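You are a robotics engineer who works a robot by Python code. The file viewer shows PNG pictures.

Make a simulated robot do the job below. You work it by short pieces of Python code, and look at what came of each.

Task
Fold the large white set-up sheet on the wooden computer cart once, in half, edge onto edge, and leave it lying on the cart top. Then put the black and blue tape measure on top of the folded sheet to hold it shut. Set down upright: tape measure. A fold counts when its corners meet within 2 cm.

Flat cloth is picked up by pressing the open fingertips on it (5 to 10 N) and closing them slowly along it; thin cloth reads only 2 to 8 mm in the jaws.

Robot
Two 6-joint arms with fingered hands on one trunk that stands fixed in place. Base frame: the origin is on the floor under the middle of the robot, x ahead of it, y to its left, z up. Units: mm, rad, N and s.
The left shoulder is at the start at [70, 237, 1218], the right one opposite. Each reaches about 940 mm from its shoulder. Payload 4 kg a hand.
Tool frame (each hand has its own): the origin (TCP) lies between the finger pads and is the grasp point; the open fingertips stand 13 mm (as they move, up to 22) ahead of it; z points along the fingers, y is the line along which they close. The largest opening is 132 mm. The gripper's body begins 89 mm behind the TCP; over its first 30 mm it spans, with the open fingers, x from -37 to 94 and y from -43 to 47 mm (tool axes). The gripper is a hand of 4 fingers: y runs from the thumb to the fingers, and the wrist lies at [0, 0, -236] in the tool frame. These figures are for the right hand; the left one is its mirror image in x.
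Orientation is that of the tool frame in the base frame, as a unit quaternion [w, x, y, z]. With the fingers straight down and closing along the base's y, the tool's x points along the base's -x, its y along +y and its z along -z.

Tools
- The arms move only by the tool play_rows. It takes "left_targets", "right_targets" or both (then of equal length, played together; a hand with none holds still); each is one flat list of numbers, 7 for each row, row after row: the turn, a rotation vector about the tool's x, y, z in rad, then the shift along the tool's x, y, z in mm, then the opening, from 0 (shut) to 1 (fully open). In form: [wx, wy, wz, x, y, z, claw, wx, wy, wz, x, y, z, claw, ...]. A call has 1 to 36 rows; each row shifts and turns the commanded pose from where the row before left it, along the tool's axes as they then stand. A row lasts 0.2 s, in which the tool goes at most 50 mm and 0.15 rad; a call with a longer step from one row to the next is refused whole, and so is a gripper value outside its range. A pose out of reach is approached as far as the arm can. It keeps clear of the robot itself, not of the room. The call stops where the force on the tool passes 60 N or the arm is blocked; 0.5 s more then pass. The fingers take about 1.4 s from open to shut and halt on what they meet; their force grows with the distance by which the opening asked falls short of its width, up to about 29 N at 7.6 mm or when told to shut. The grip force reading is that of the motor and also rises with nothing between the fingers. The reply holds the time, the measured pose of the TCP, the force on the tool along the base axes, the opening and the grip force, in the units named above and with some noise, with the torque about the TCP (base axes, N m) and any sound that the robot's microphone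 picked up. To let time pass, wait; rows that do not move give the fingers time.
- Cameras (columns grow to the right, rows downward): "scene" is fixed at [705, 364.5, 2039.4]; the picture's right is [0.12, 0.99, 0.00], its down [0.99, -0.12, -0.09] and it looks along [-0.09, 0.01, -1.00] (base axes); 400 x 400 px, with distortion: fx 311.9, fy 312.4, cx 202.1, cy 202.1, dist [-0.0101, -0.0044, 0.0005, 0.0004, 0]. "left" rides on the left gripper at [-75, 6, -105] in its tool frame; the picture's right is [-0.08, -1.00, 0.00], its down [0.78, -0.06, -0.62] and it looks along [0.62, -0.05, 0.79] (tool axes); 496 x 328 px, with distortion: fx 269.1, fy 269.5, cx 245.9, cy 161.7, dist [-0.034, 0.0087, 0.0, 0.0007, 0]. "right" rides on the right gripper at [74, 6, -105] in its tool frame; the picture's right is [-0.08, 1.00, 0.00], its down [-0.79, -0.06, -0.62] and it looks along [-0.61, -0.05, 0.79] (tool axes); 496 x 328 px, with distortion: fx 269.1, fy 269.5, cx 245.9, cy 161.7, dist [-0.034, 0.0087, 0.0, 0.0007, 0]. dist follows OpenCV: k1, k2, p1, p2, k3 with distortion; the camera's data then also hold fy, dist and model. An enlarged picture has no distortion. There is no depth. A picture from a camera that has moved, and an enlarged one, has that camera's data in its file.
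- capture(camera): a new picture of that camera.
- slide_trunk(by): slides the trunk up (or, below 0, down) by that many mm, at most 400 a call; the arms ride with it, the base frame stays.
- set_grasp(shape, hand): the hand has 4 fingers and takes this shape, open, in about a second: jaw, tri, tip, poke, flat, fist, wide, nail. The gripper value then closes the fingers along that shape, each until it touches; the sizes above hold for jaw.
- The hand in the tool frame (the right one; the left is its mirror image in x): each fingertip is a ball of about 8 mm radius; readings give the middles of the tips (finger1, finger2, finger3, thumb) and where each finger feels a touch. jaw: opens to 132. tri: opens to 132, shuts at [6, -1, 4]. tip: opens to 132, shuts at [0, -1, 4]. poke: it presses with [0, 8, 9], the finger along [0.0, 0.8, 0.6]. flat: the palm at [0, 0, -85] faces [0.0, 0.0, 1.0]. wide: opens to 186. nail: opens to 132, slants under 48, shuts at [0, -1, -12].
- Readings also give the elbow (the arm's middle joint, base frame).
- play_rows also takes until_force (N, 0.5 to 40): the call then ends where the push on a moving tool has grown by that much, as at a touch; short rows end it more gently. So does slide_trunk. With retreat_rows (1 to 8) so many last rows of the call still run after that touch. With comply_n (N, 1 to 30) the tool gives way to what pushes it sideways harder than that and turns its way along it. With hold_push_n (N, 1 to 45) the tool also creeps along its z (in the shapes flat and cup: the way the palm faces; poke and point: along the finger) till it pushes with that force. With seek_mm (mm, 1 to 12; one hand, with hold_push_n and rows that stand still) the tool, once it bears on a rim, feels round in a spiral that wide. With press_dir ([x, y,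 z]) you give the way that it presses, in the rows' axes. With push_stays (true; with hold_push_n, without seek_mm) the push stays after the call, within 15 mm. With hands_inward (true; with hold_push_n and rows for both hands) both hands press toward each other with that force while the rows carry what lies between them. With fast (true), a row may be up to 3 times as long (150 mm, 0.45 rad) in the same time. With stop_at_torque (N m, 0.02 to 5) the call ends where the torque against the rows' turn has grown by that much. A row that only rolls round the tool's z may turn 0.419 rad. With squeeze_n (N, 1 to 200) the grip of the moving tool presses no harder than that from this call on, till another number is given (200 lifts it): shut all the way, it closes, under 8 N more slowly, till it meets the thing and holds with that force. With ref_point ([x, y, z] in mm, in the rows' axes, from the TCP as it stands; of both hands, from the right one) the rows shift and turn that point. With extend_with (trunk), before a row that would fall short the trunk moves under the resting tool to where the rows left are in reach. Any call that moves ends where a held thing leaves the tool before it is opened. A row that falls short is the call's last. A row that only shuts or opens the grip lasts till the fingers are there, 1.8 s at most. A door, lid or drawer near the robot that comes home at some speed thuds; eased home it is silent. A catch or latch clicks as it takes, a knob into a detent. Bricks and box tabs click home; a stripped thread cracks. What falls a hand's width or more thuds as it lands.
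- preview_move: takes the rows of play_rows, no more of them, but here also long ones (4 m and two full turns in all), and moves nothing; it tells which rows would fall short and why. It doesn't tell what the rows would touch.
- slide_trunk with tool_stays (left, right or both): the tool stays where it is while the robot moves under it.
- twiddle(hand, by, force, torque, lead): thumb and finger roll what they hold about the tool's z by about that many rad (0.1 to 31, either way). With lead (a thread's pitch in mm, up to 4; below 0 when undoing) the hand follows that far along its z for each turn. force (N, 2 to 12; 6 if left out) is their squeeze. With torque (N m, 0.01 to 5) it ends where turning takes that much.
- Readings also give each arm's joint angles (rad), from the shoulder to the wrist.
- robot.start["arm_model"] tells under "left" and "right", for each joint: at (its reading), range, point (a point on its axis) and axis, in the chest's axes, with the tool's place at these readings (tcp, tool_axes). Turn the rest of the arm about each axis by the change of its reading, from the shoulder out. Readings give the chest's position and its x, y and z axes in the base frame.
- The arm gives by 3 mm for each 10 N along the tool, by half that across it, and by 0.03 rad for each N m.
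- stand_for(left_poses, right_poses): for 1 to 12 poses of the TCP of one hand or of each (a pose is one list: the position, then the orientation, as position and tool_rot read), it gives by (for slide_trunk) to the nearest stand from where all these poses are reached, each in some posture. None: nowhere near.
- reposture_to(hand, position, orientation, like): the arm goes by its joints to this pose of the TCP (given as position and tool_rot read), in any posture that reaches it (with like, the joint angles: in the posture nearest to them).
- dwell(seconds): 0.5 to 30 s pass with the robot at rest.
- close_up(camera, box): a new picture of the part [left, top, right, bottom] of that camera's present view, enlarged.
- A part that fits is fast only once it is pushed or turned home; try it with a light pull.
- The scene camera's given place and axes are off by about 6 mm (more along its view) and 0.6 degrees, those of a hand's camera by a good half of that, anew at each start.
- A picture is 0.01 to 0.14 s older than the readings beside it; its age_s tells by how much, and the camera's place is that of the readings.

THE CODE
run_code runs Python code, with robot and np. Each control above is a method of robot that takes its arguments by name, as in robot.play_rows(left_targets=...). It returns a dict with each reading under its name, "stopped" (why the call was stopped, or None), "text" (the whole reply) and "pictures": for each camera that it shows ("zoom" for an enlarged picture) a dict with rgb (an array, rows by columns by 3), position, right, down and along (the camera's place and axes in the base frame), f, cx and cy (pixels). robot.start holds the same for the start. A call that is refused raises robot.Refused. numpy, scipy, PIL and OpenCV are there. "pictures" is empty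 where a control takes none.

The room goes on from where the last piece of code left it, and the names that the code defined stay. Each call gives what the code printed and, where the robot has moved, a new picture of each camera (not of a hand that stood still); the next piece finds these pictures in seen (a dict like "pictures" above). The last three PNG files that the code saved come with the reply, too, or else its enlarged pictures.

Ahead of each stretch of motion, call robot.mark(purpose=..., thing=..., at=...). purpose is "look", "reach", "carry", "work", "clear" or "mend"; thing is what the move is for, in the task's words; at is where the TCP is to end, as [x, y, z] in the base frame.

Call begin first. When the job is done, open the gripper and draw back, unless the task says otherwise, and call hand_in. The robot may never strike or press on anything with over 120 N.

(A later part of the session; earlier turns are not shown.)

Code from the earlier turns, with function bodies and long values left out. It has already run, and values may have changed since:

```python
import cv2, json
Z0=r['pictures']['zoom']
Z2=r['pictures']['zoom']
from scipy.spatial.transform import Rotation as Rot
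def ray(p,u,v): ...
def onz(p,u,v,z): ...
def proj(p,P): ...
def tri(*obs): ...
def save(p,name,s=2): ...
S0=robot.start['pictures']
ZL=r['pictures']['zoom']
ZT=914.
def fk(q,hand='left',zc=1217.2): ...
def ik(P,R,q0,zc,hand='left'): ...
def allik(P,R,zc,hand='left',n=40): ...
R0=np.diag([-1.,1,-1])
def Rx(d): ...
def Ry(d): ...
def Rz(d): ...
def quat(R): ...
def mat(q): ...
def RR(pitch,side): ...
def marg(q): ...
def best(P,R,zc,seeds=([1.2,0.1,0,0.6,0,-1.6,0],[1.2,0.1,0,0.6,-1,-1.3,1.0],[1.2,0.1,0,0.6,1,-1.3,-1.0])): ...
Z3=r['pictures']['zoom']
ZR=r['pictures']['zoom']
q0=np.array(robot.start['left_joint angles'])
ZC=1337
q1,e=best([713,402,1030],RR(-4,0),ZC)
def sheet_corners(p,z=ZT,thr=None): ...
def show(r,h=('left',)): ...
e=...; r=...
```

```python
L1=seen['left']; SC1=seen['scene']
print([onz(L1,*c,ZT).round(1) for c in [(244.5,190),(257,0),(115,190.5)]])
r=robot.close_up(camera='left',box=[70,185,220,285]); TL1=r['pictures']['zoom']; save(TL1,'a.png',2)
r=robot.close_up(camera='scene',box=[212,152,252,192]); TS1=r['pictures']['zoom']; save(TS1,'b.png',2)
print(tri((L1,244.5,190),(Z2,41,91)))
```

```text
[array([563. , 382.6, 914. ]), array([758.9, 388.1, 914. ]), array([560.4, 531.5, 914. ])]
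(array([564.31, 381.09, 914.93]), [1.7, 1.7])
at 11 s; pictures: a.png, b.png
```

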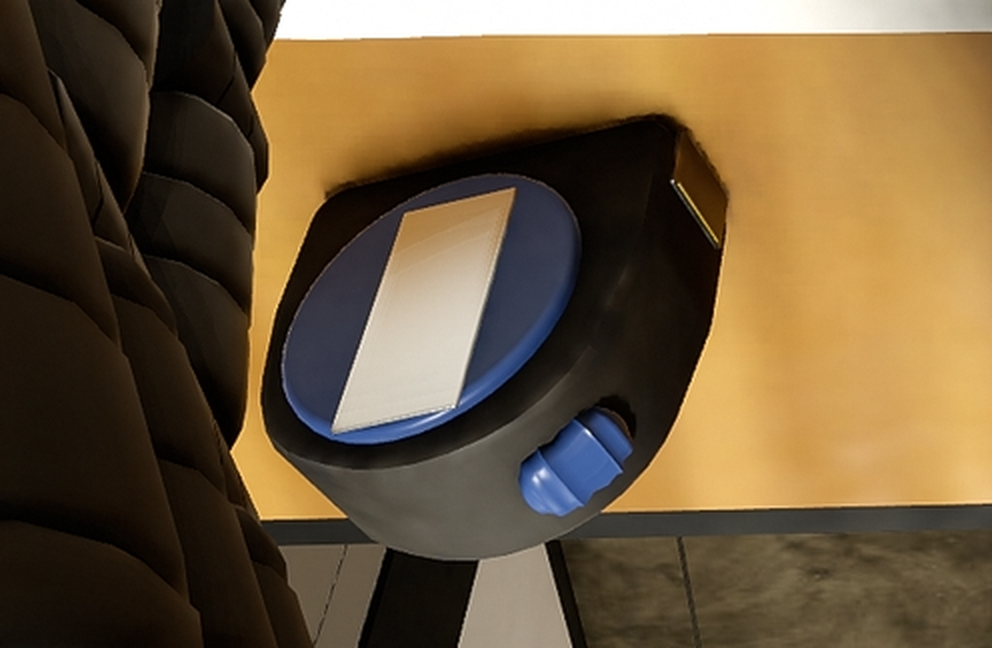

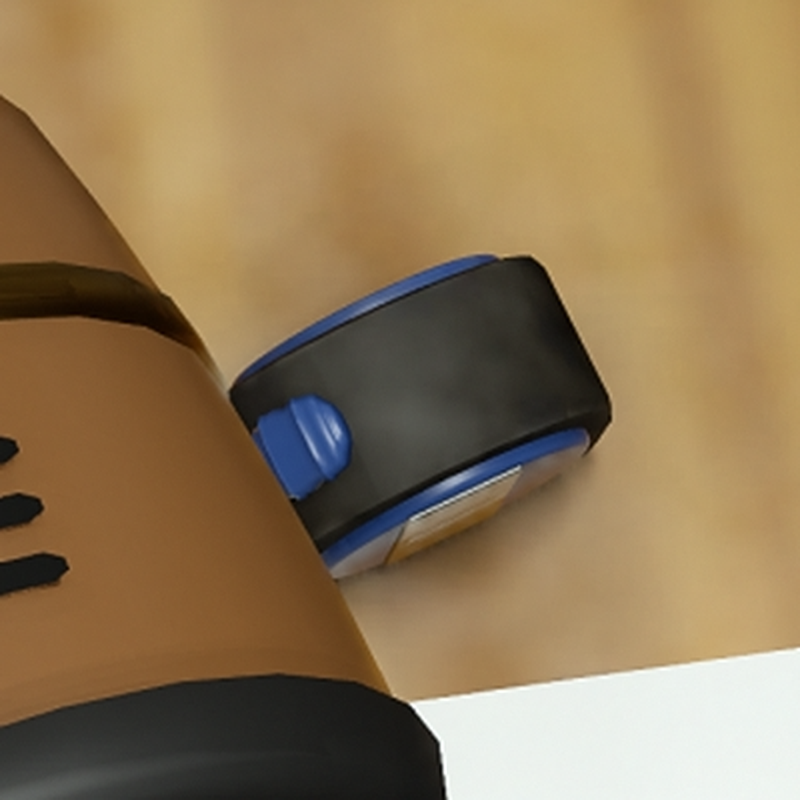

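```python
from scipy.spatial.transform import Slerp
def pose(r,h='left'): return np.array(r[h+'_position'],float), mat(r[h+'_tool_rot'])
def to_rows(P0,Rs,poses):
    rows=[]; P,R=np.array(P0,float),Rs
    for p,r_,c in poses:
        p=np.array(p,float)
        rows+=list(Rot.from_matrix(R.T@r_).as_rotvec())+list(R.T@(p-P))+[float(np.clip(c,0,1))]
        P,R=p,r_
    return [float(a) for a in rows]
def ease(n): 
    s=np.arange(1,n+1)/n; return 0.5-0.5*np.cos(np.pi*s)
def line(P0,Ra,c0,P1,Rb,c1,n,smooth=True):
    s=ease(n) if smooth else np.arange(1,n+1)/n
    sl=Slerp([0,1],Rot.from_matrix([Ra,Rb]))
    return [(np.array(P0,float)+(np.array(P1,float)-P0)*a, sl(min(a,1)).as_matrix(), c0+(c1-c0)*a) for a in s]
PL,RL=np.array([711,402,1040.]),RR(-4,0); PR,RRt=np.array([679.1,41.8,1311.5]),R0.copy()
CD=0.5
lp=line(PL,RL,1,[712,404,948],RL,CD,10)
rp=line(PR,RRt,1,[715,-200,1280],RRt,1,10)
lt,rt=to_rows(PL,RL,lp),to_rows(PR,RRt,rp)
print(robot.preview_move(left_targets=lt,right_targets=rt)['text'])
```

```text
right hand would fall short: row 2, 3, 4, 5, 6, 7, 8, 10 (row 2: joint 2, 3 at its end (1 is at the shoulder); short by 10.0 mm and 0.0 rad; the last pose is in reach with the trunk moved by -100.0 mm; with extend_with the robot looks for a place from which the rows are in reach)
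left fingertips at the last pose, as now bent (base frame): [[735.0, 477.0, 938.0], [712.0, 477.0, 938.0], [689.0, 477.0, 938.0], [712.0, 328.0, 949.0]]
right fingertips at the last pose, as now bent (base frame): [[691.0, -126.0, 1276.0], [714.0, -126.0, 1276.0], [737.0, -126.0, 1276.0], [715.0, -275.0, 1277.0]]
at 11 s; pictures: scene
```

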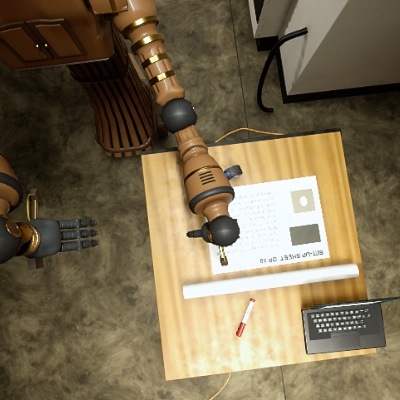

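```python
qa=np.array([1.869,-0.408,0,0.066,0.124,-1.909,-1.138]); qb=np.array([1.45,0.0,0,0.4,0.1,-1.75,-1.45])
pa,Ra,_=fk(qa,'right',1337.4); print(pa)
rp=[]
for a in ease(10):
    p,R,_=fk(qa+(qb-qa)*a,'right',1337.4); rp.append((p+(PR-pa)*(1-a),R,1))
print(rp[-1], [round(np.linalg.norm(rp[i+1][0]-rp[i][0])) for i in range(9)])
rt=to_rows(PR,RRt,rp)
print(robot.preview_move(left_targets=lt,right_targets=rt)['text'])
```

```text
[ 678.38   41.38 1312.33]
(array([ 789.45, -213.7 , 1155.82]), array([[-0.99,  0.09,  0.1 ],
       [ 0.1 ,  0.99,  0.1 ],
       [-0.09,  0.11, -0.99]]), 1) [20, 33, 43, 49, 51, 48, 38, 25, 9]
every row is in reach
left fingertips at the last pose, as now bent (base frame): [[735.0, 477.0, 938.0], [712.0, 477.0, 938.0], [689.0, 477.0, 938.0], [712.0, 328.0, 949.0]]
right fingertips at the last pose, as now bent (base frame): [[774.0, -138.0, 1158.0], [796.0, -140.0, 1160.0], [819.0, -143.0, 1162.0], [783.0, -288.0, 1145.0]]
at 11 s; pictures: scene
```

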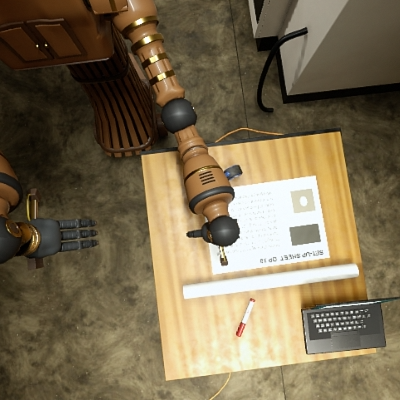

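```python
N=12
lp=line(PL,RL,1,[712,404,948],RL,CD,N)
rp=[]
for a in ease(N):
    p,R,_=fk(qa+(qb-qa)*a,'right',1337.4); rp.append((p+(PR-pa)*(1-a),R,1))
lt,rt=to_rows(PL,RL,lp),to_rows(PR,RRt,rp)
robot.mark(purpose='reach',thing='set-up sheet',at=[712,404,935])
r=robot.play_rows(left_targets=lt,right_targets=rt); show(r,('left','right'))
def tipsW(r,h='left'):
    P,R=pose(r,h); return np.array([P+R@np.array(t) for t in r[h+'_fingertips']])
print(tipsW(r))
PL=np.array([712,404,948.])
r=robot.play_rows(left_targets=to_rows(PL,RL,line(PL,RL,CD,PL+[0,0,-20],RL,CD,10,False)),until_force=2.5); show(r); print(tipsW(r)); print(r['text'])
```

```text
t 13.4 stopped None chest [0.4, 0.9, 1338.5]
left P [712.0, 404.8, 948.1] z [ 0.   -0.07 -1.  ] y [ 0.    1.   -0.07] F [0.3, -0.1, -0.1] gap 63.5 grip 0.0
   q [1.018, 0.284, 0.0, 0.621, 0.216, -1.672, 1.346] tips [[-22.9, 40.0, 5.1], [-0.4, 39.9, 5.4], [23.0, 39.8, 4.8], [0.0, -41.4, 4.3]]
right P [788.6, -214.8, 1157.6] z [ 0.1   0.1  -0.99] y [0.09 0.99 0.11] F [-0.3, 0.0, 0.5] gap 132.0 grip 0.1
   q [1.435, 0.003, 0.0, 0.433, 0.105, -1.768, -1.452] tips [[22.6, 73.8, 5.3], [0.1, 73.7, 5.6], [-22.7, 73.5, 5.1], [-0.2, -75.0, 3.7]]
[[734.9  444.35 940.21]
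 [712.4  444.22 939.92]
 [689.   444.17 940.53]
 [712.   363.2  946.71]]
t 15.8 stopped stopped in row 9 (left hand): the force on the tool changed by as much as was asked; the commanded pose now lies on the row's line, as far along as the tool got chest [0.5, 0.6, 1338.4]
left P [711.5, 405.3, 932.7] z [-0.   -0.07 -1.  ] y [-0.    1.   -0.07] F [-0.3, -0.5, 0.7] gap 65.5 grip 0.1
   q [1.023, 0.281, 0.0, 0.571, 0.213, -1.628, 1.339] tips [[-22.9, 40.4, 5.4], [0.5, 41.7, 5.1], [22.5, 40.6, 4.9], [-0.2, -41.7, 4.4]]
[[734.39 445.22 924.44]
 [710.99 446.54 924.7 ]
 [688.99 445.46 925.02]
 [711.69 363.39 931.23]]
t: 15.8
left_position: [711.5, 405.3, 932.7]
left_tool_rot: [-0.001, 0.0, 0.999, -0.035]
left_wrist_force: [-0.3, -0.5, 0.7]
left_wrist_torque: [0.0, -0.02, 0.0]
left_finger_gap: 65.5
left_grip_force: 0.1
left_shape: jaw
left_fingertips: [[-22.9, 40.4, 5.4], [0.5, 41.7, 5.1], [22.5, 40.6, 4.9], [-0.2, -41.7, 4.4]]
left_joint angles: [1.023, 0.281, 0.0, 0.571, 0.213, -1.628, 1.339]
left_elbow: [380.7, 337.9, 1186.1]
right_position: [788.5, -215.2, 1157.2]
right_tool_rot: [0.047, 0.049, 0.996, 0.054]
right_wrist_force: [0.1, 0.0, 0.1]
right_wrist_torque: [-0.03, -0.05, -0.04]
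right_finger_gap: 132.0
right_grip_force: 0.0
right_shape: jaw
right_fingertips: [[22.6, 73.8, 5.3], [0.1, 73.7, 5.6], [-22.7, 73.5, 5.1], [-0.2, -75.0, 3.7]]
right_joint angles: [1.433, 0.003, 0.0, 0.438, 0.105, -1.77, -1.45]
right_elbow: [431.4, -236.1, 1320.0]
left joints allow a turn about the tool's z of: [4.189, -1.571]
trunk travel left (down, up): [-821.0, 119.0]
chest position: [0.5, 0.6, 1338.4]
chest axes: [[1.0, 0.0001, -0.0005], [-0.0001, 1.0, 0.0], [0.0005, 0.0, 1.0]]
stopped in row 9 (left hand): the force on the tool changed by as much as was asked; the commanded pose now lies on the row's line, as far along as the tool got
at 16 s; pictures: scene, right, left
```

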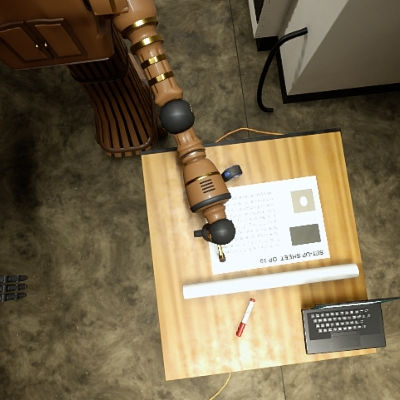

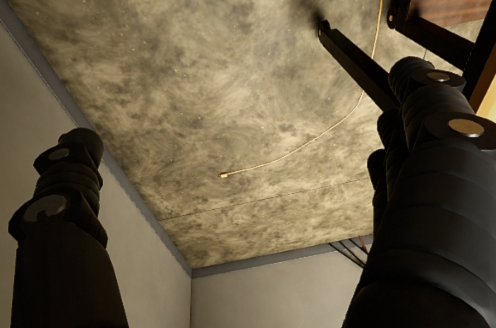

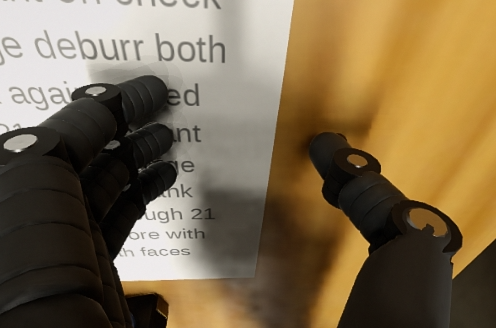

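```python
robot.mark(purpose='work',thing='set-up sheet',at=[712,160,932])
PL,_=pose(r)
lp=[(PL,RL,CD)]*2+line(PL,RL,CD,PL+[0,-120,0],RL,CD,12)
r=robot.play_rows(left_targets=to_rows(PL,RL,lp),hold_push_n=4,press_dir=list(map(float,RL.T@[0,0,-1]))); show(r); print(tipsW(r)); print(r['text'][-400:])
z=robot.close_up(camera='scene',box=[140,140,330,330])['pictures']['zoom']; save(z,'a.png',2)
```

```text
t 19.0 stopped None chest [-0.7, -0.8, 1338.8]
left P [711.3, 286.1, 932.8] z [ 0.   -0.06 -1.  ] y [ 0.    1.   -0.06] F [-0.1, 0.2, 4.7] gap 65.4 grip 0.1
   q [0.911, 0.103, 0.0, 0.817, 0.127, -1.733, 1.51] tips [[-22.9, 40.4, 5.4], [0.5, 41.7, 5.1], [22.5, 40.6, 4.9], [-0.9, -43.3, 4.6]]
[[734.2  326.07 924.83]
 [710.8  327.39 925.04]
 [688.8  326.3  925.31]
 [712.2  242.59 930.98]]
5.3], [0.1, 73.7, 5.6], [-22.7, 73.5, 5.1], [-0.2, -75.0, 3.7]]
right_joint angles: [1.433, 0.003, 0.0, 0.438, 0.105, -1.77, -1.45]
right_elbow: [428.9, -238.6, 1321.7]
left joints allow a turn about the tool's z of: [4.363, -1.396]
trunk travel left (down, up): [-821.0, 119.0]
chest position: [-0.7, -0.8, 1338.8]
chest axes: [[1.0, 0.0001, 0.0001], [-0.0001, 1.0, 0.0001], [-0.0001, -0.0001, 1.0]]
at 19 s; pictures: scene, left, a.png
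```

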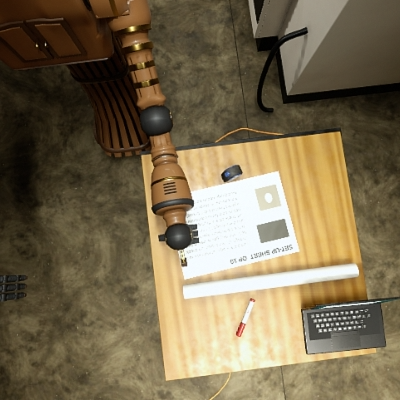

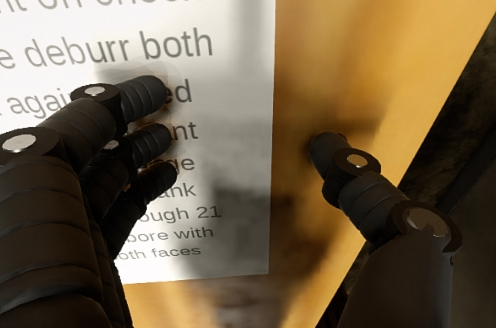

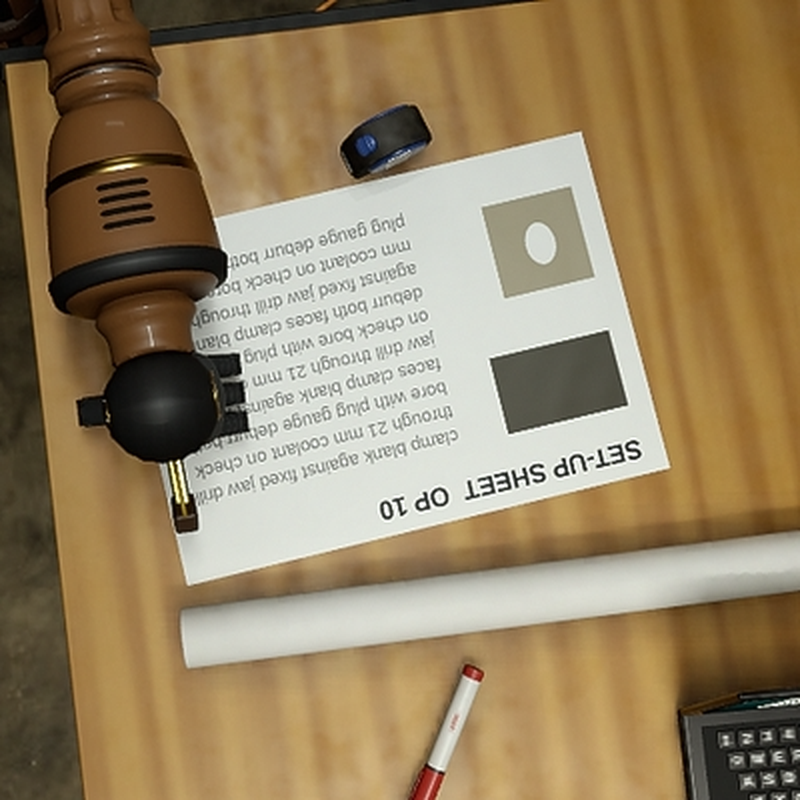

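```python
ZP=915.5
C=[onz(z,u/2,v/2,ZP)[:2] for u,v in [(581,131),(669,467),(189,585),(217,217)]]
print(C)
print('axis azimuth',np.degrees(np.arctan2(*(C[1]-C[2])[::-1])))
print('tape corners',[onz(z,u/2,v/2,ZT)[:2] for u,v in [(359,180),(428,150),(340,150)]])
L2=seen['left']; print([onz(L2,*c,ZP).round(1) for c in [(269,274),(275,0),(125,284)]])
print(r['text'])
zz=robot.close_up(camera='scene',box=[205,155,265,215])['pictures']['zoom']; save(zz,'a.png',2)
zl=robot.close_up(camera='left',box=[60,40,360,238])['pictures']['zoom']; save(zl,'b.png',2)
```

```text
[array([524.94, 666.72]), array([820.3 , 699.31]), array([868.32, 283.13]), array([561.1 , 343.71])]
axis azimuth 96.5823262869754
tape corners [array([543.84, 469.79]), array([525.04, 532.71]), array([515.71, 456.78])]
[array([571.2, 251.9, 915.5]), array([774.1, 276.9, 915.5]), array([557.4, 375. , 915.5])]
t: 19.0
left_position: [711.3, 286.1, 932.8]
left_tool_rot: [0.0, 0.0, 0.999, -0.032]
left_wrist_force: [-0.1, 0.2, 4.7]
left_wrist_torque: [0.19, -0.01, 0.0]
left_finger_gap: 65.4
left_grip_force: 0.1
left_shape: jaw
left_fingertips: [[-22.9, 40.4, 5.4], [0.5, 41.7, 5.1], [22.5, 40.6, 4.9], [-0.9, -43.3, 4.6]]
left_joint angles: [0.911, 0.103, 0.0, 0.817, 0.127, -1.733, 1.51]
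left_elbow: [373.5, 274.5, 1145.8]
right_position: [787.9, -215.6, 1156.7]
right_tool_rot: [0.047, 0.049, 0.996, 0.054]
right_wrist_force: [0.4, 0.3, 0.6]
right_wrist_torque: [-0.01, -0.02, 0.01]
right_finger_gap: 132.0
right_grip_force: 0.0
right_shape: jaw
right_fingertips: [[22.6, 73.8, 5.3], [0.1, 73.7, 5.6], [-22.7, 73.5, 5.1], [-0.2, -75.0, 3.7]]
right_joint angles: [1.433, 0.003, 0.0, 0.438, 0.105, -1.77, -1.45]
right_elbow: [428.9, -238.6, 1321.7]
left joints allow a turn about the tool's z of: [4.363, -1.396]
trunk travel left (down, up): [-821.0, 119.0]
chest position: [-0.7, -0.8, 1338.8]
chest axes: [[1.0, 0.0001, 0.0001], [-0.0001, 1.0, 0.0001], [-0.0001, -0.0001, 1.0]]
at 19 s; pictures: a.png, b.png
```

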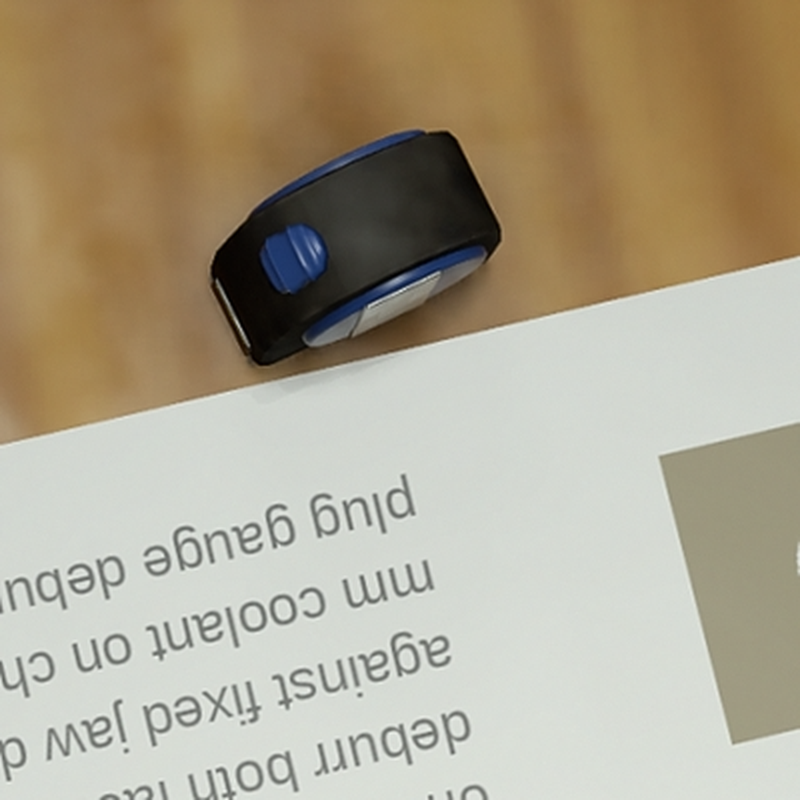

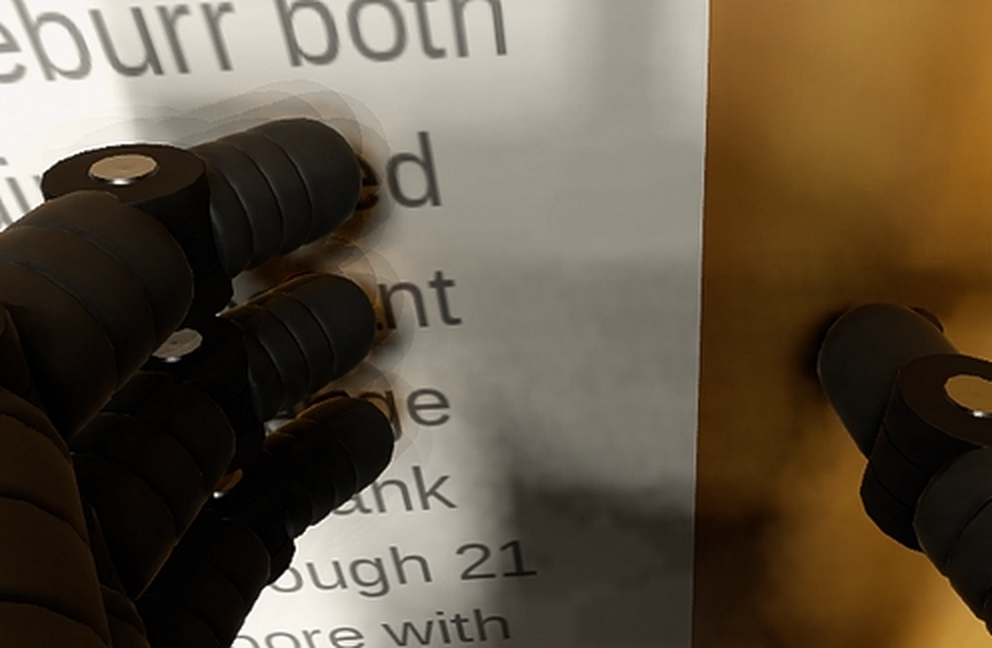

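```python
PL,_=pose(r); RL=RR(-4,0)
F0=PL+RL@[0,41,5]
Rn=Rz(-6)@RL
lp=[]
for a in ease(10):
    Ra=Rz(-6*a)@RL; Fa=F0+np.array([3,-70,0])*a
    lp.append((Fa-Ra@[0,41,5],Ra,CD))
r=robot.play_rows(left_targets=to_rows(PL,RL,lp),hold_push_n=4,press_dir=list(map(float,RL.T@[0,0,-1]))); show(r); print(tipsW(r)); RL=Rn
z=robot.close_up(camera='scene',box=[120,140,310,330])['pictures']['zoom']; save(z,'a.png',2)
```

```text
t 21.5 stopped None chest [-1.0, -1.0, 1338.8]
left P [710.6, 214.6, 931.3] z [-0.   -0.07 -1.  ] y [ 0.1   0.99 -0.07] F [-0.4, 0.4, 5.2] gap 65.8 grip 0.2
   q [0.899, -0.01, 0.0, 0.845, 0.061, -1.745, 1.489] tips [[-23.2, 41.9, 5.7], [0.1, 41.3, 6.4], [23.4, 40.2, 4.3], [-0.9, -43.3, 4.6]]
[[737.94 253.45 922.98]
 [714.7  255.18 922.2 ]
 [691.41 256.6  924.24]
 [707.08 171.22 929.56]]
at 22 s; pictures: scene, left, a.png
```

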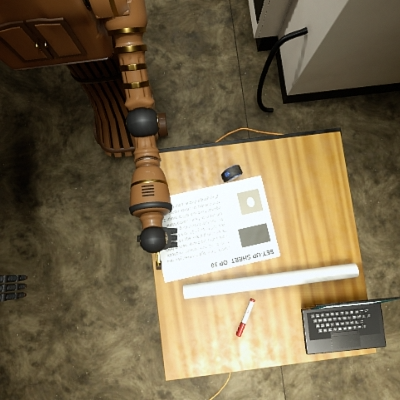

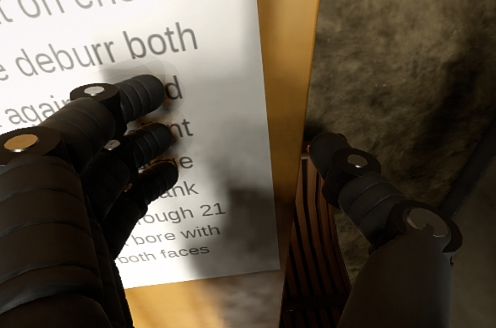

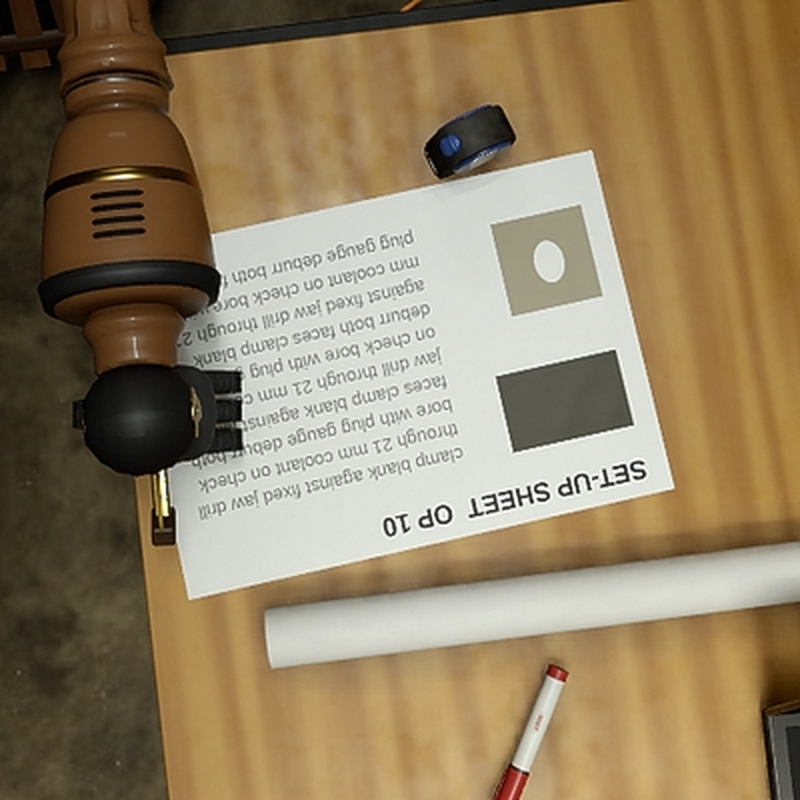

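```python
C=[onz(z,u/2,v/2,ZP)[:2] for u,v in [(593,151),(675,489),(190,599),(215,234)]]
print(C)
print('axis azimuth',np.degrees(np.arctan2(*(C[1]-C[2])[::-1])))
L2=seen['left']; print([onz(L2,*c,ZP).round(1) for c in [(279,269),(258,0),(127,288)]],'table edge',[onz(L2,*c,ZT).round(1) for c in [(319,0),(282,327)]])
zz2=robot.close_up(camera='scene',box=[205,155,265,215])['pictures']['zoom']; save(zz2,'a.png',2)
print(np.abs(zz2['rgb'][50:170].astype(int)-zz['rgb'][50:170]).mean())
```

```text
[array([534.53, 602.  ]), array([830.32, 630.74]), array([871.11, 212.28]), array([566.52, 268.13])]
axis azimuth 95.56817477346061
[array([571.9, 187.7, 915.5]), array([770.9, 206.7, 915.5]), array([558.1, 320.7, 915.5])] table edge [array([770.1, 181.7, 914. ]), array([440.6, 176.7, 914. ])]
3.10975
at 22 s; pictures: a.png
```

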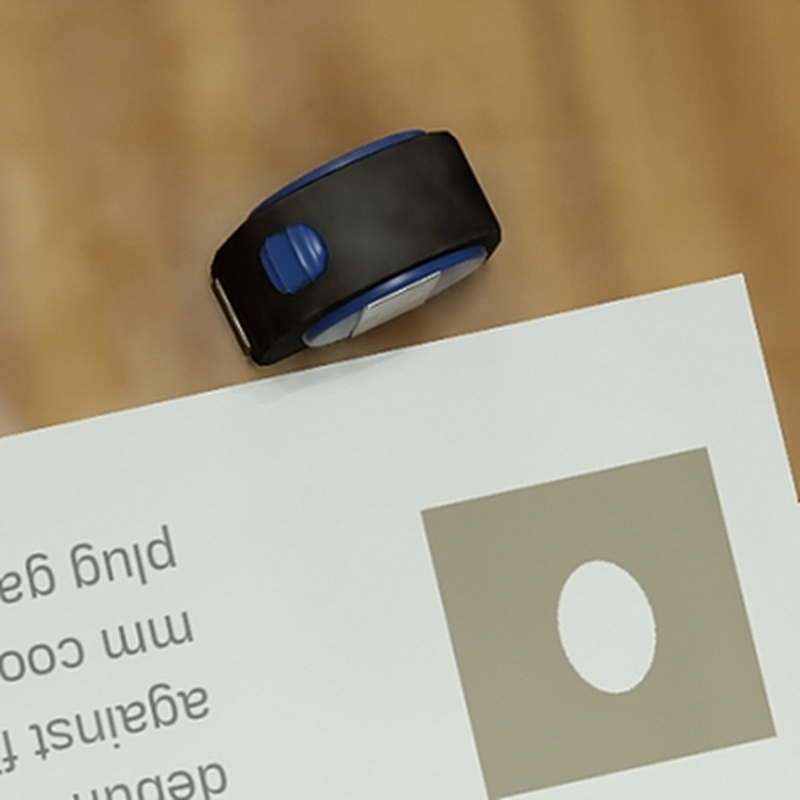

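```python
PL,_=pose(r)
robot.mark(purpose='work',thing='set-up sheet',at=[717,151,931])
lp=line(PL,RL,CD,PL+[6,-64,0],RL,CD,9)
r=robot.play_rows(left_targets=to_rows(PL,RL,lp),hold_push_n=3.5,press_dir=list(map(float,RL.T@[0,0,-1]))); show(r); print(tipsW(r))
z=robot.close_up(camera='scene',box=[100,140,290,330])['pictures']['zoom']; save(z,'a.png',2)
zl=robot.capture(camera='left')['pictures']['left']; save(zl,'b.png',2)
```

```text
t 23.8 stopped None chest [-0.5, -0.6, 1338.8]
left P [717.0, 150.1, 932.0] z [-0.01 -0.07 -1.  ] y [ 0.1   0.99 -0.07] F [-0.8, 0.4, 3.2] gap 65.2 grip 0.2
   q [0.944, -0.112, 0.0, 0.754, 0.003, -1.7, 1.56] tips [[-23.1, 40.9, 5.4], [-0.4, 37.8, 3.8], [22.6, 41.3, 5.5], [-0.9, -43.3, 4.6]]
[[744.11 187.96 923.79]
 [721.22 187.3  925.56]
 [698.69 193.   923.59]
 [713.46 106.72 930.44]]
at 24 s; pictures: scene, left, a.png, b.png
```

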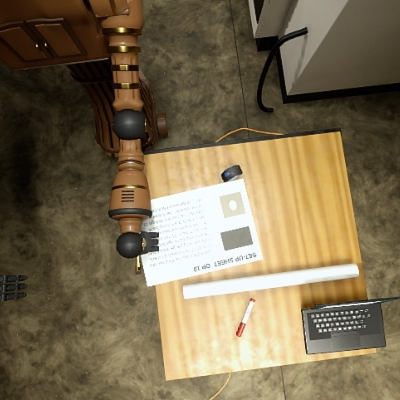

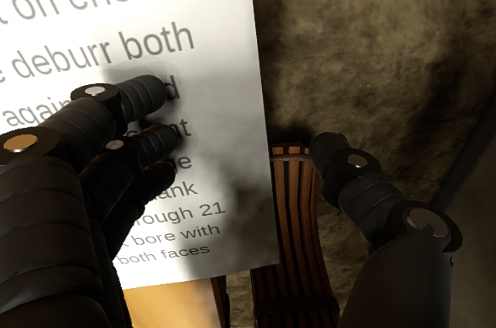

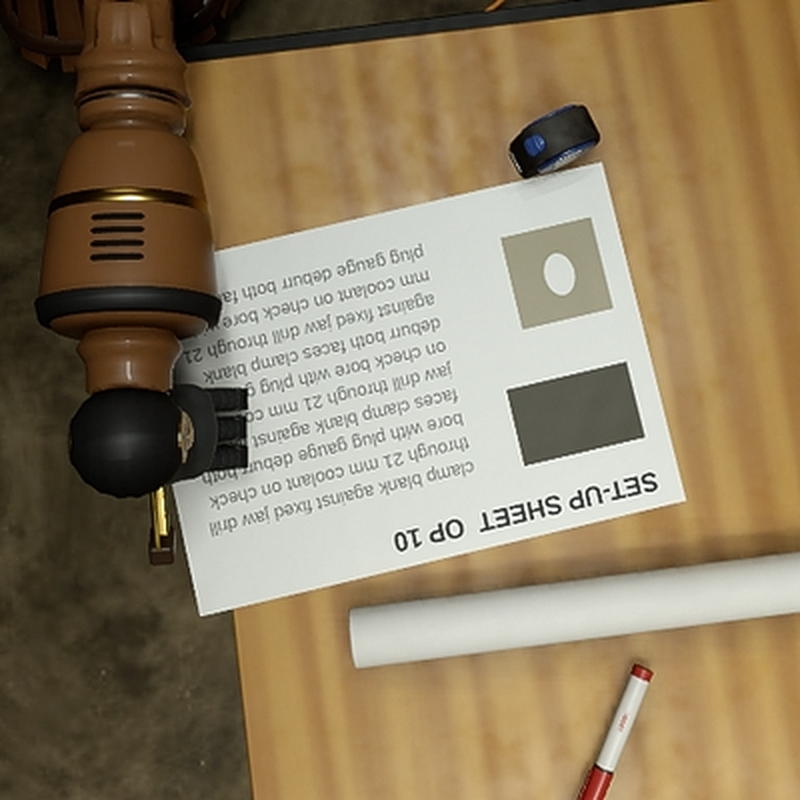

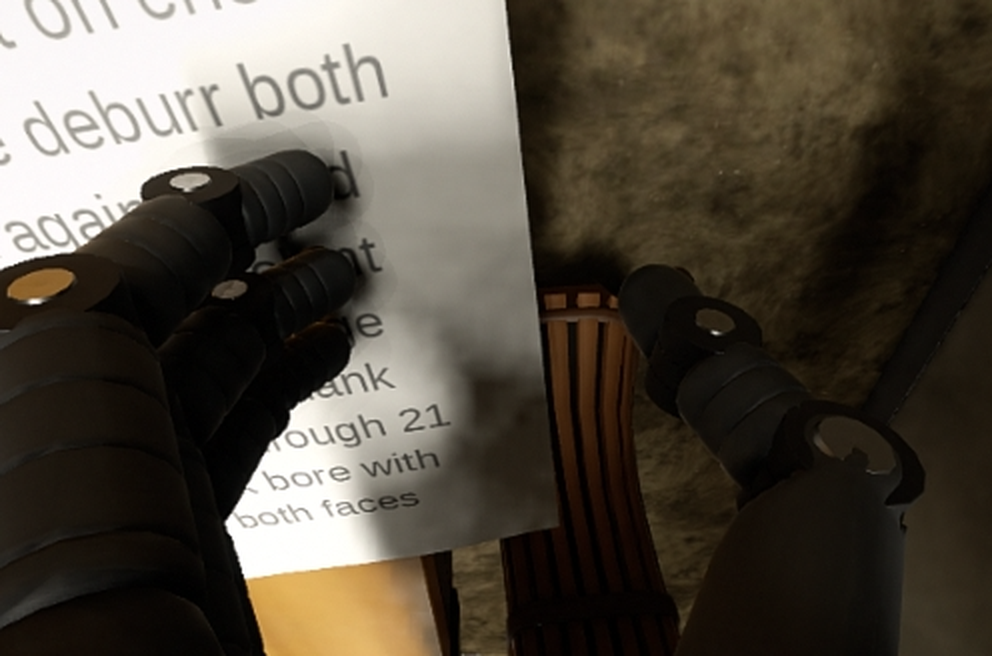

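```python
C=[onz(z,u/2,v/2,ZP)[:2] for u,v in [(603,163),(685,501),(200,616),(217,250)]]
print(C)
ax=(C[0]-C[3]); ax/=np.linalg.norm(ax); print('axis azimuth',np.degrees(np.arctan2(ax[1],ax[0])),np.degrees(np.arctan2(*(C[1]-C[2])[::-1])))
NR=C[0]-420*ax; FR=C[1]-420*ax; print('pred corners',NR,FR,(NR+FR)/2)
for zz_ in [915.5,910,905,900]: print(zz_,[onz(zl,u/2,v/2,zz_).round(1) for u,v in [(557,527),(532,260),(505,0)]])
print('near edge on top',onz(zl,244/2,578/2,ZP),'table edge',onz(zl,419/2,556/2,ZT),onz(zl,440/2,655/2,ZT))
```

```text
[array([537.25, 536.3 ]), array([832.72, 566.52]), array([877.56, 148.44]), array([571.8 , 195.86])]
axis azimuth 95.79536204779956 96.12221109055393
pred corners [579.65 118.44] [875.13 148.67] [727.39 133.56]
915.5 [array([588.8, 124.9, 915.5]), array([717.9, 138.2, 915.5]), array([777.2, 144.7, 915.5])]
910 [array([579.4, 123.5, 910. ]), array([714.5, 137.4, 910. ]), array([776.5, 144.2, 910. ])]
905 [array([570.9, 122.3, 905. ]), array([711.4, 136.7, 905. ]), array([775.9, 143.7, 905. ])]
900 [array([562.3, 121. , 900. ]), array([708.3, 136. , 900. ]), array([775.3, 143.3, 900. ])]
near edge on top [566.3  259.97 915.5 ] table edge [571.55 183.7  914.  ] [462.19 184.15 914.  ]
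at 24 s; pictures: none, as the robot has not moved
```

```python
from scipy.interpolate import PchipInterpolator
print('tips projected',[ (proj(zl,t)*2).round() for t in tipsW(r)])
def RY(yaw,pitch,side): return Rz(yaw)@Rx(pitch)@Ry(-side)@R0
def thumb(c): return np.array([0,-10-64*c,4.4])
PL,Rm=pose(r); RL=RY(-6,-4,0)
T0=PL+RL@thumb(CD); print(T0)
keys=np.array([[0,*T0,-6,-4,0,0.5],
 [2,T0[0],T0[1]-1,T0[2]+2,-5.5,-1,1,0.5],
 [5,717,105,918,-2,15,8,0.5],
 [8,721,111,898,2,32,14,0.5],
 [11,724,138,891,5,43,19,0.5],
 [13,725,150,895,6,45,20,0.46],
 [17,725,153,917,6,45,20,0.17],
 [20,725,153,930,6,45,20,0.0]])
f=PchipInterpolator(keys[:,0],keys[:,1:])
lp=[]
for i in range(1,21):
    k=f(i); R=RY(*k[3:6]); P=k[:3]-R@thumb(k[6]); lp.append((P,R,k[6]))
    fy=8+66*k[6]
    q,e=best(P,R,1338.5)
    print(i,'TCP',P.round(),'thumb',k[:3].round(),'f3',(P+R@[23,fy,5]).round(),'f1',(P+R@[-23,fy,5]).round(),q,round(e,1))
lt=to_rows(PL,RL,lp)
print(robot.preview_move(left_targets=lt)['text'])
```

```text
tips projected [array([310., 190.]), array([333., 283.]), array([331., 350.]), array([666., 300.])]
[712.59 108.13 930.54]
1 TCP [717. 150. 934.] thumb [713. 108. 932.] f3 [698. 192. 927.] f1 [744. 188. 927.] [ 0.94 -0.12  0.    0.76 -0.02 -1.7   1.56] 0.0
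2 TCP [717. 149. 936.] thumb [713. 107. 933.] f3 [698. 192. 930.] f1 [743. 188. 931.] [ 0.93 -0.13  0.    0.8  -0.06 -1.71  1.57] 0.0
3 TCP [717. 148. 937.] thumb [713. 106. 930.] f3 [697. 191. 933.] f1 [743. 187. 935.] [ 0.9  -0.16  0.    0.85 -0.16 -1.7   1.59] 0.0
4 TCP [717. 146. 935.] thumb [715. 105. 924.] f3 [697. 189. 934.] f1 [743. 186. 939.] [ 0.86 -0.21  0.    0.89 -0.3  -1.68  1.62] 0.0
5 TCP [718. 144. 933.] thumb [717. 105. 918.] f3 [697. 187. 936.] f1 [743. 184. 942.] [ 0.83 -0.26  0.    0.91 -0.45 -1.64  1.64] 0.0
6 TCP [718. 144. 930.] thumb [718. 106. 911.] f3 [697. 185. 936.] f1 [742. 182. 944.] [ 0.82 -0.3   0.    0.89 -0.59 -1.6   1.68] 0.0
7 TCP [718. 144. 926.] thumb [720. 108. 903.] f3 [696. 184. 936.] f1 [741. 180. 945.] [ 0.81 -0.33  0.    0.84 -0.72 -1.56  1.73] 0.0
8 TCP [719. 144. 924.] thumb [721. 111. 898.] f3 [696. 184. 937.] f1 [741. 179. 946.] [ 0.81 -0.35  0.    0.78 -0.84 -1.53  1.78] 0.0
9 TCP [719. 149. 923.] thumb [722. 118. 895.] f3 [696. 187. 938.] f1 [741. 182. 949.] [ 0.81 -0.37  0.    0.74 -0.93 -1.5   1.82] 0.0
10 TCP [720. 158. 922.] thumb [723. 129. 892.] f3 [697. 195. 940.] f1 [741. 189. 951.] [ 0.81 -0.37  0.    0.71 -1.01 -1.48  1.85] 0.0
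11 TCP [720. 166. 923.] thumb [724. 138. 891.] f3 [697. 202. 942.] f1 [741. 196. 953.] [ 0.8  -0.37  0.    0.7  -1.06 -1.47  1.86] 0.0
12 TCP [721. 172. 924.] thumb [725. 145. 892.] f3 [697. 207. 943.] f1 [741. 200. 954.] [ 0.8  -0.36  0.    0.69 -1.08 -1.47  1.87] 0.0
13 TCP [721. 175. 926.] thumb [725. 150. 895.] f3 [697. 208. 944.] f1 [741. 202. 955.] [ 0.8  -0.36  0.    0.69 -1.09 -1.47  1.87] 0.0
14 TCP [721. 174. 928.] thumb [725. 151. 899.] f3 [698. 205. 944.] f1 [742. 199. 955.] [ 0.8  -0.36  0.    0.7  -1.09 -1.47  1.87] 0.0
15 TCP [721. 171. 930.] thumb [725. 152. 905.] f3 [699. 199. 942.] f1 [743. 192. 953.] [ 0.81 -0.37  0.    0.69 -1.1  -1.48  1.87] 0.0
16 TCP [722. 168. 932.] thumb [725. 153. 911.] f3 [699. 192. 941.] f1 [744. 185. 952.] [ 0.81 -0.37  0.    0.69 -1.1  -1.48  1.87] 0.0
17 TCP [722. 165. 935.] thumb [725. 153. 917.] f3 [700. 185. 939.] f1 [744. 178. 951.] [ 0.82 -0.38  0.    0.68 -1.1  -1.49  1.87] 0.0
18 TCP [723. 162. 937.] thumb [725. 153. 922.] f3 [701. 179. 938.] f1 [745. 173. 950.] [ 0.82 -0.38  0.    0.67 -1.1  -1.49  1.88] 0.0
19 TCP [723. 159. 938.] thumb [725. 153. 926.] f3 [701. 174. 938.] f1 [745. 168. 949.] [ 0.83 -0.38  0.    0.67 -1.1  -1.49  1.88] 0.0
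20 TCP [723. 157. 940.] thumb [725. 153. 930.] f3 [702. 169. 937.] f1 [746. 163. 948.] [ 0.83 -0.39  0.    0.66 -1.1  -1.5   1.88] 0.0
left hand would fall short: row 7, 8, 9, 10, 11, 17, 18, 19 (row 7: the arm would meet the robot's body; short by 3.0 mm and 0.07 rad; no clear posture reaches the last pose from here; it does with the tool turned by [-0.506, 0.07, -0.122] rad about the base axes; with extend_with the robot looks for a place from which the rows are in reach)
left fingertips at the last pose, as now bent (base frame): [[743.0, 186.0, 970.0], [721.0, 187.0, 962.0], [699.0, 193.0, 960.0], [727.0, 129.0, 906.0]]
at 24 s; pictures: scene
```

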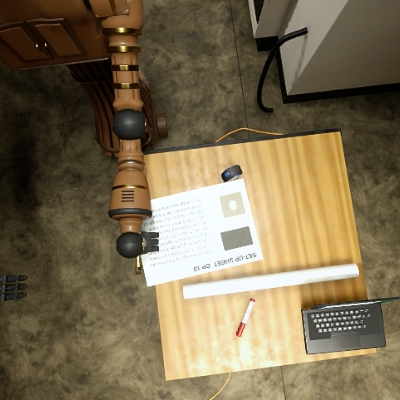

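```python
def pickposes(yaw,pitch,side):
    R=RY(yaw,pitch,side)
    return [list(map(float,np.array(t)-R@thumb(c)))+list(map(float,quat(R))) for t,c in [([725,150,895],.46),([725,153,930],0)]]
for yaw,pitch,side in [(6,45,20),(6,45,10),(6,45,0),(6,40,10),(6,40,0),(6,35,20),(6,35,10),(6,35,0),(6,30,20),(6,30,10),(6,30,0)]:
    ps=pickposes(yaw,pitch,side)
    s=robot.stand_for(left_poses=ps)
    by=s.get('by')
    q,e=best(ps[1][:3],RY(yaw,pitch,side),1338.5+(by or 0))
    print(yaw,pitch,side,by,q,round(e,1))
print(s['text'])
```

```text
6 45 20 None [ 0.83 -0.39  0.    0.66 -1.1  -1.5   1.88] 0.0
6 45 10 None [ 1.12 -0.35  0.    0.18 -0.93 -1.52  2.07] 9.0
6 45 0 None [ 1.15 -0.33  0.    0.18 -0.83 -1.59  2.04] 32.1
6 40 10 None [ 1.14 -0.34  0.    0.18 -0.84 -1.51  2.06] 1.9
6 40 0 None [ 1.16 -0.32  0.    0.18 -0.75 -1.57  2.03] 25.2
6 35 20 None [ 0.76 -0.36  0.    0.87 -0.93 -1.5   1.79] 0.0
6 35 10 -200.0 [ 1.11 -0.36  0.    0.85 -0.86 -1.94  1.61] 0.0
6 35 0 None [ 1.18 -0.3   0.    0.18 -0.67 -1.56  2.01] 18.6
6 30 20 -300.0 [ 1.14 -0.38  0.    1.14 -0.86 -1.99  1.43] 0.0
6 30 10 -200.0 [ 1.1  -0.34  0.    0.92 -0.77 -1.96  1.6 ] 0.0
6 30 0 None [ 1.19 -0.27  0.    0.18 -0.58 -1.55  1.99] 12.3
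by: None
at 24 s; pictures: scene
```

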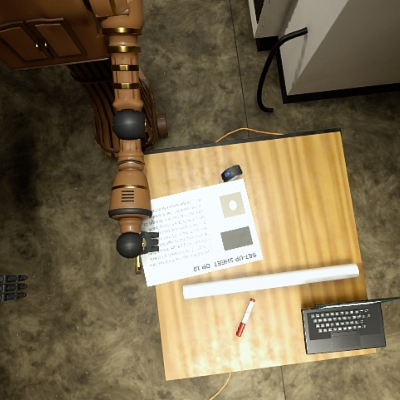

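```python
def grip_path(pitch,side,ty=153):
    keys=np.array([[0,*T0,-6,-4,0,0.5],
     [2,T0[0],T0[1]-1,T0[2]+2,-5.5,-1,0.05*side,0.5],
     [5,717,106,915,-1,0.5*pitch,0.45*side,0.55],
     [8,721,113,894,4,0.9*pitch,0.85*side,0.6],
     [11,724,ty-8,889,6,pitch,side,0.6],
     [13,725,ty-1,897,6,pitch,side,0.52],
     [17,725,ty,922,6,pitch,side,0.2],
     [20,725,ty,936,6,pitch,side,0.0]])
    f=PchipInterpolator(keys[:,0],keys[:,1:]); lp=[]
    for i in range(1,21):
        k=f(i); R=RY(*k[3:6]); lp.append((k[:3]-R@thumb(k[6]),R,k[6]))
    return lp
for pitch,side in [(30,10),(33,10),(36,10),(39,10),(30,15),(33,15),(36,15),(30,20)]:
    lp=grip_path(pitch,side)
    q,e=best(lp[-1][0],lp[-1][1],1338.5)
    print(pitch,side,q,round(e,1),robot.preview_move(left_targets=to_rows(PL,RL,lp))['text'].split('\n')[0][:170])
```

```text
30 10 [ 0.94 -0.31  0.    0.65 -0.73 -1.61  1.85] 0.0 every row is in reach
33 10 [ 0.97 -0.32  0.    0.57 -0.78 -1.6   1.88] 0.0 every row is in reach
36 10 [ 1.01 -0.33  0.    0.47 -0.82 -1.58  1.93] 0.0 every row is in reach
39 10 [ 1.1  -0.34  0.    0.29 -0.84 -1.55  2.01] 0.0 every row is in reach
30 15 [ 0.83 -0.33  0.    0.83 -0.79 -1.58  1.79] 0.0 left hand would fall short: row 19, 20 (row 19: the arm would meet the robot's body; short by 4.0 mm and 0.0 rad; the last pose is in reach with the trunk moved by 50.0 m
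33 15 [ 0.85 -0.34  0.    0.78 -0.84 -1.57  1.81] 0.0 left hand would fall short: row 8, 20 (row 8: the arm would meet the robot's body; short by 4.0 mm and 0.052 rad; the last pose is in reach with the trunk moved by 50.0 m
36 15 [ 0.87 -0.35  0.    0.71 -0.89 -1.57  1.84] 0.0 left hand would fall short: row 8 (row 8: the arm would meet the robot's body; short by 3.0 mm and 0.07 rad; the last pose is in reach with the trunk moved by 50.0 mm; wi
30 20 [ 0.74 -0.35  0.    0.97 -0.84 -1.52  1.74] 0.0 left hand would fall short: row 7, 8, 9, 20 (row 7: the arm would meet the robot's body; short by 3.0 mm and 0.07 rad; the last pose is in reach with the trunk moved by -
at 24 s; pictures: scene
```

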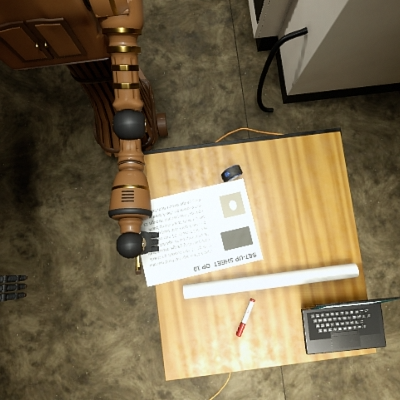

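```python
gp=grip_path(36,10)
robot.mark(purpose='reach',thing='set-up sheet',at=[float(round(a)) for a in gp[-1][0]])
r=robot.play_rows(left_targets=to_rows(PL,RL,gp[:12])); show(r); print(tipsW(r), gp[11][0])
zl=robot.capture(camera='left')['pictures']['left']; save(zl,'b.png',2)
z=robot.close_up(camera='scene',box=[100,140,290,330])['pictures']['zoom']; save(z,'a.png',2)
```

```text
t 26.8 stopped None chest [1.0, -0.6, 1338.9]
left P [721.5, 185.1, 921.6] z [ 0.11  0.59 -0.8 ] y [-0.09  0.8   0.59] F [0.1, -0.2, -0.5] gap 75.9 grip 0.1
   q [0.946, -0.293, 0.0, 0.539, -0.819, -1.555, 1.894] tips [[-22.6, 45.7, 5.1], [0.1, 46.2, 6.4], [22.8, 46.0, 4.5], [0.4, -47.0, 4.3]]
[[740.55 224.93 947.59]
 [718.18 226.07 943.65]
 [695.51 224.74 941.84]
 [725.6  149.84 890.49]] [720.22 184.58 922.74]
at 27 s; pictures: scene, left, b.png, a.png
```

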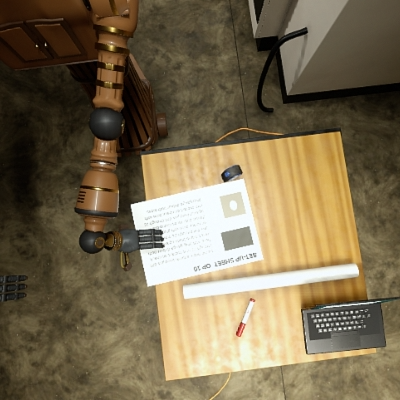

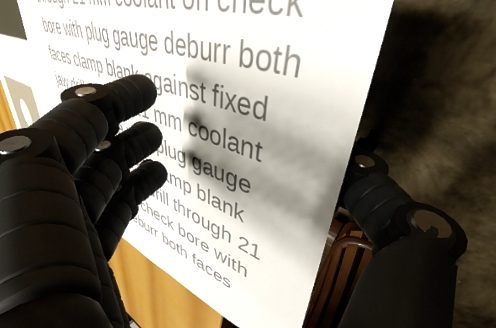

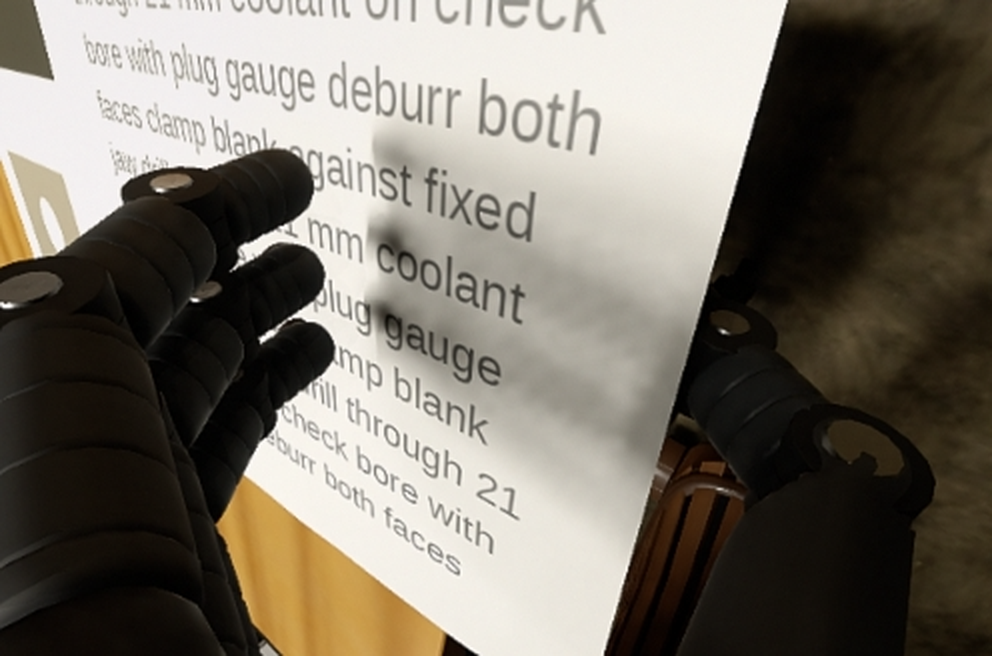

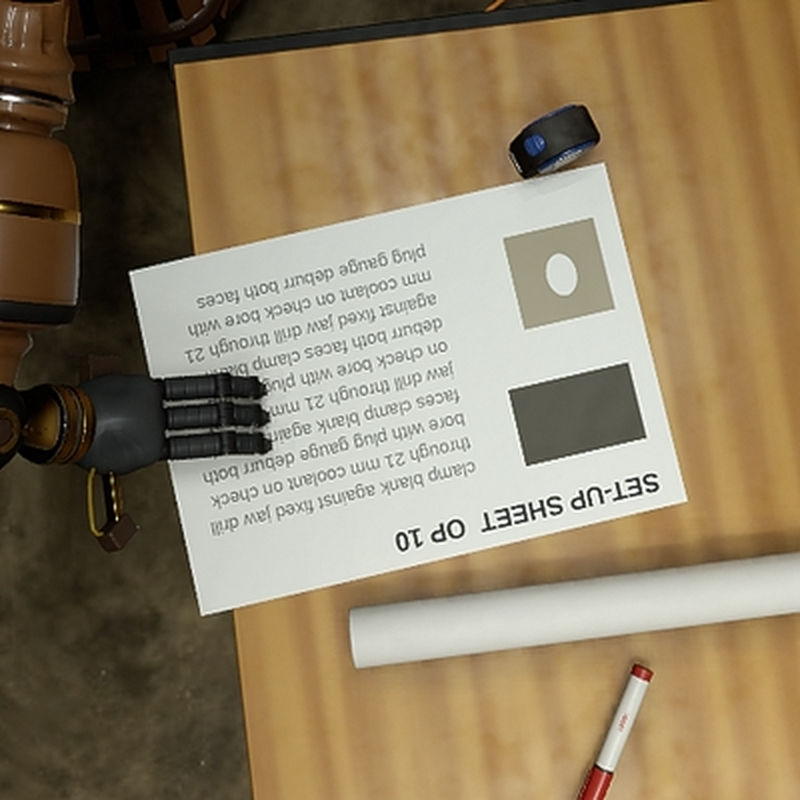

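```python
rows=gp[12:]+[gp[-1]]*2
r=robot.play_rows(left_targets=to_rows(gp[11][0],gp[11][1],rows)); show(r); print(tipsW(r), gp[-1][0]); print([l for l in r['text'].split('\n') if 'touch' in l or 'feel' in l])
PL,RL=gp[-1][0],gp[-1][1]
zl=robot.capture(camera='left')['pictures']['left']; save(zl,'b.png',2)
z=robot.close_up(camera='scene',box=[100,140,290,330])['pictures']['zoom']; save(z,'a.png',2)
```

```text
t 29.3 stopped None chest [0.9, -0.6, 1338.9]
left P [724.6, 156.6, 944.5] z [ 0.11  0.59 -0.8 ] y [-0.09  0.8   0.59] F [-0.4, -0.1, 0.1] gap 0.0 grip 5.6
   q [1.009, -0.33, 0.0, 0.475, -0.819, -1.585, 1.925] tips [[-23.1, 3.1, 5.6], [0.2, 7.1, 7.5], [23.2, 4.5, 4.3], [-0.5, -10.6, 4.9]]
[[747.83 162.46 945.12]
 [724.64 166.77 942.67]
 [701.73 162.73 940.44]
 [726.55 150.98 934.44]] [723.66 158.43 945.38]
[]
at 31 s; pictures: scene, left, b.png, a.png
```

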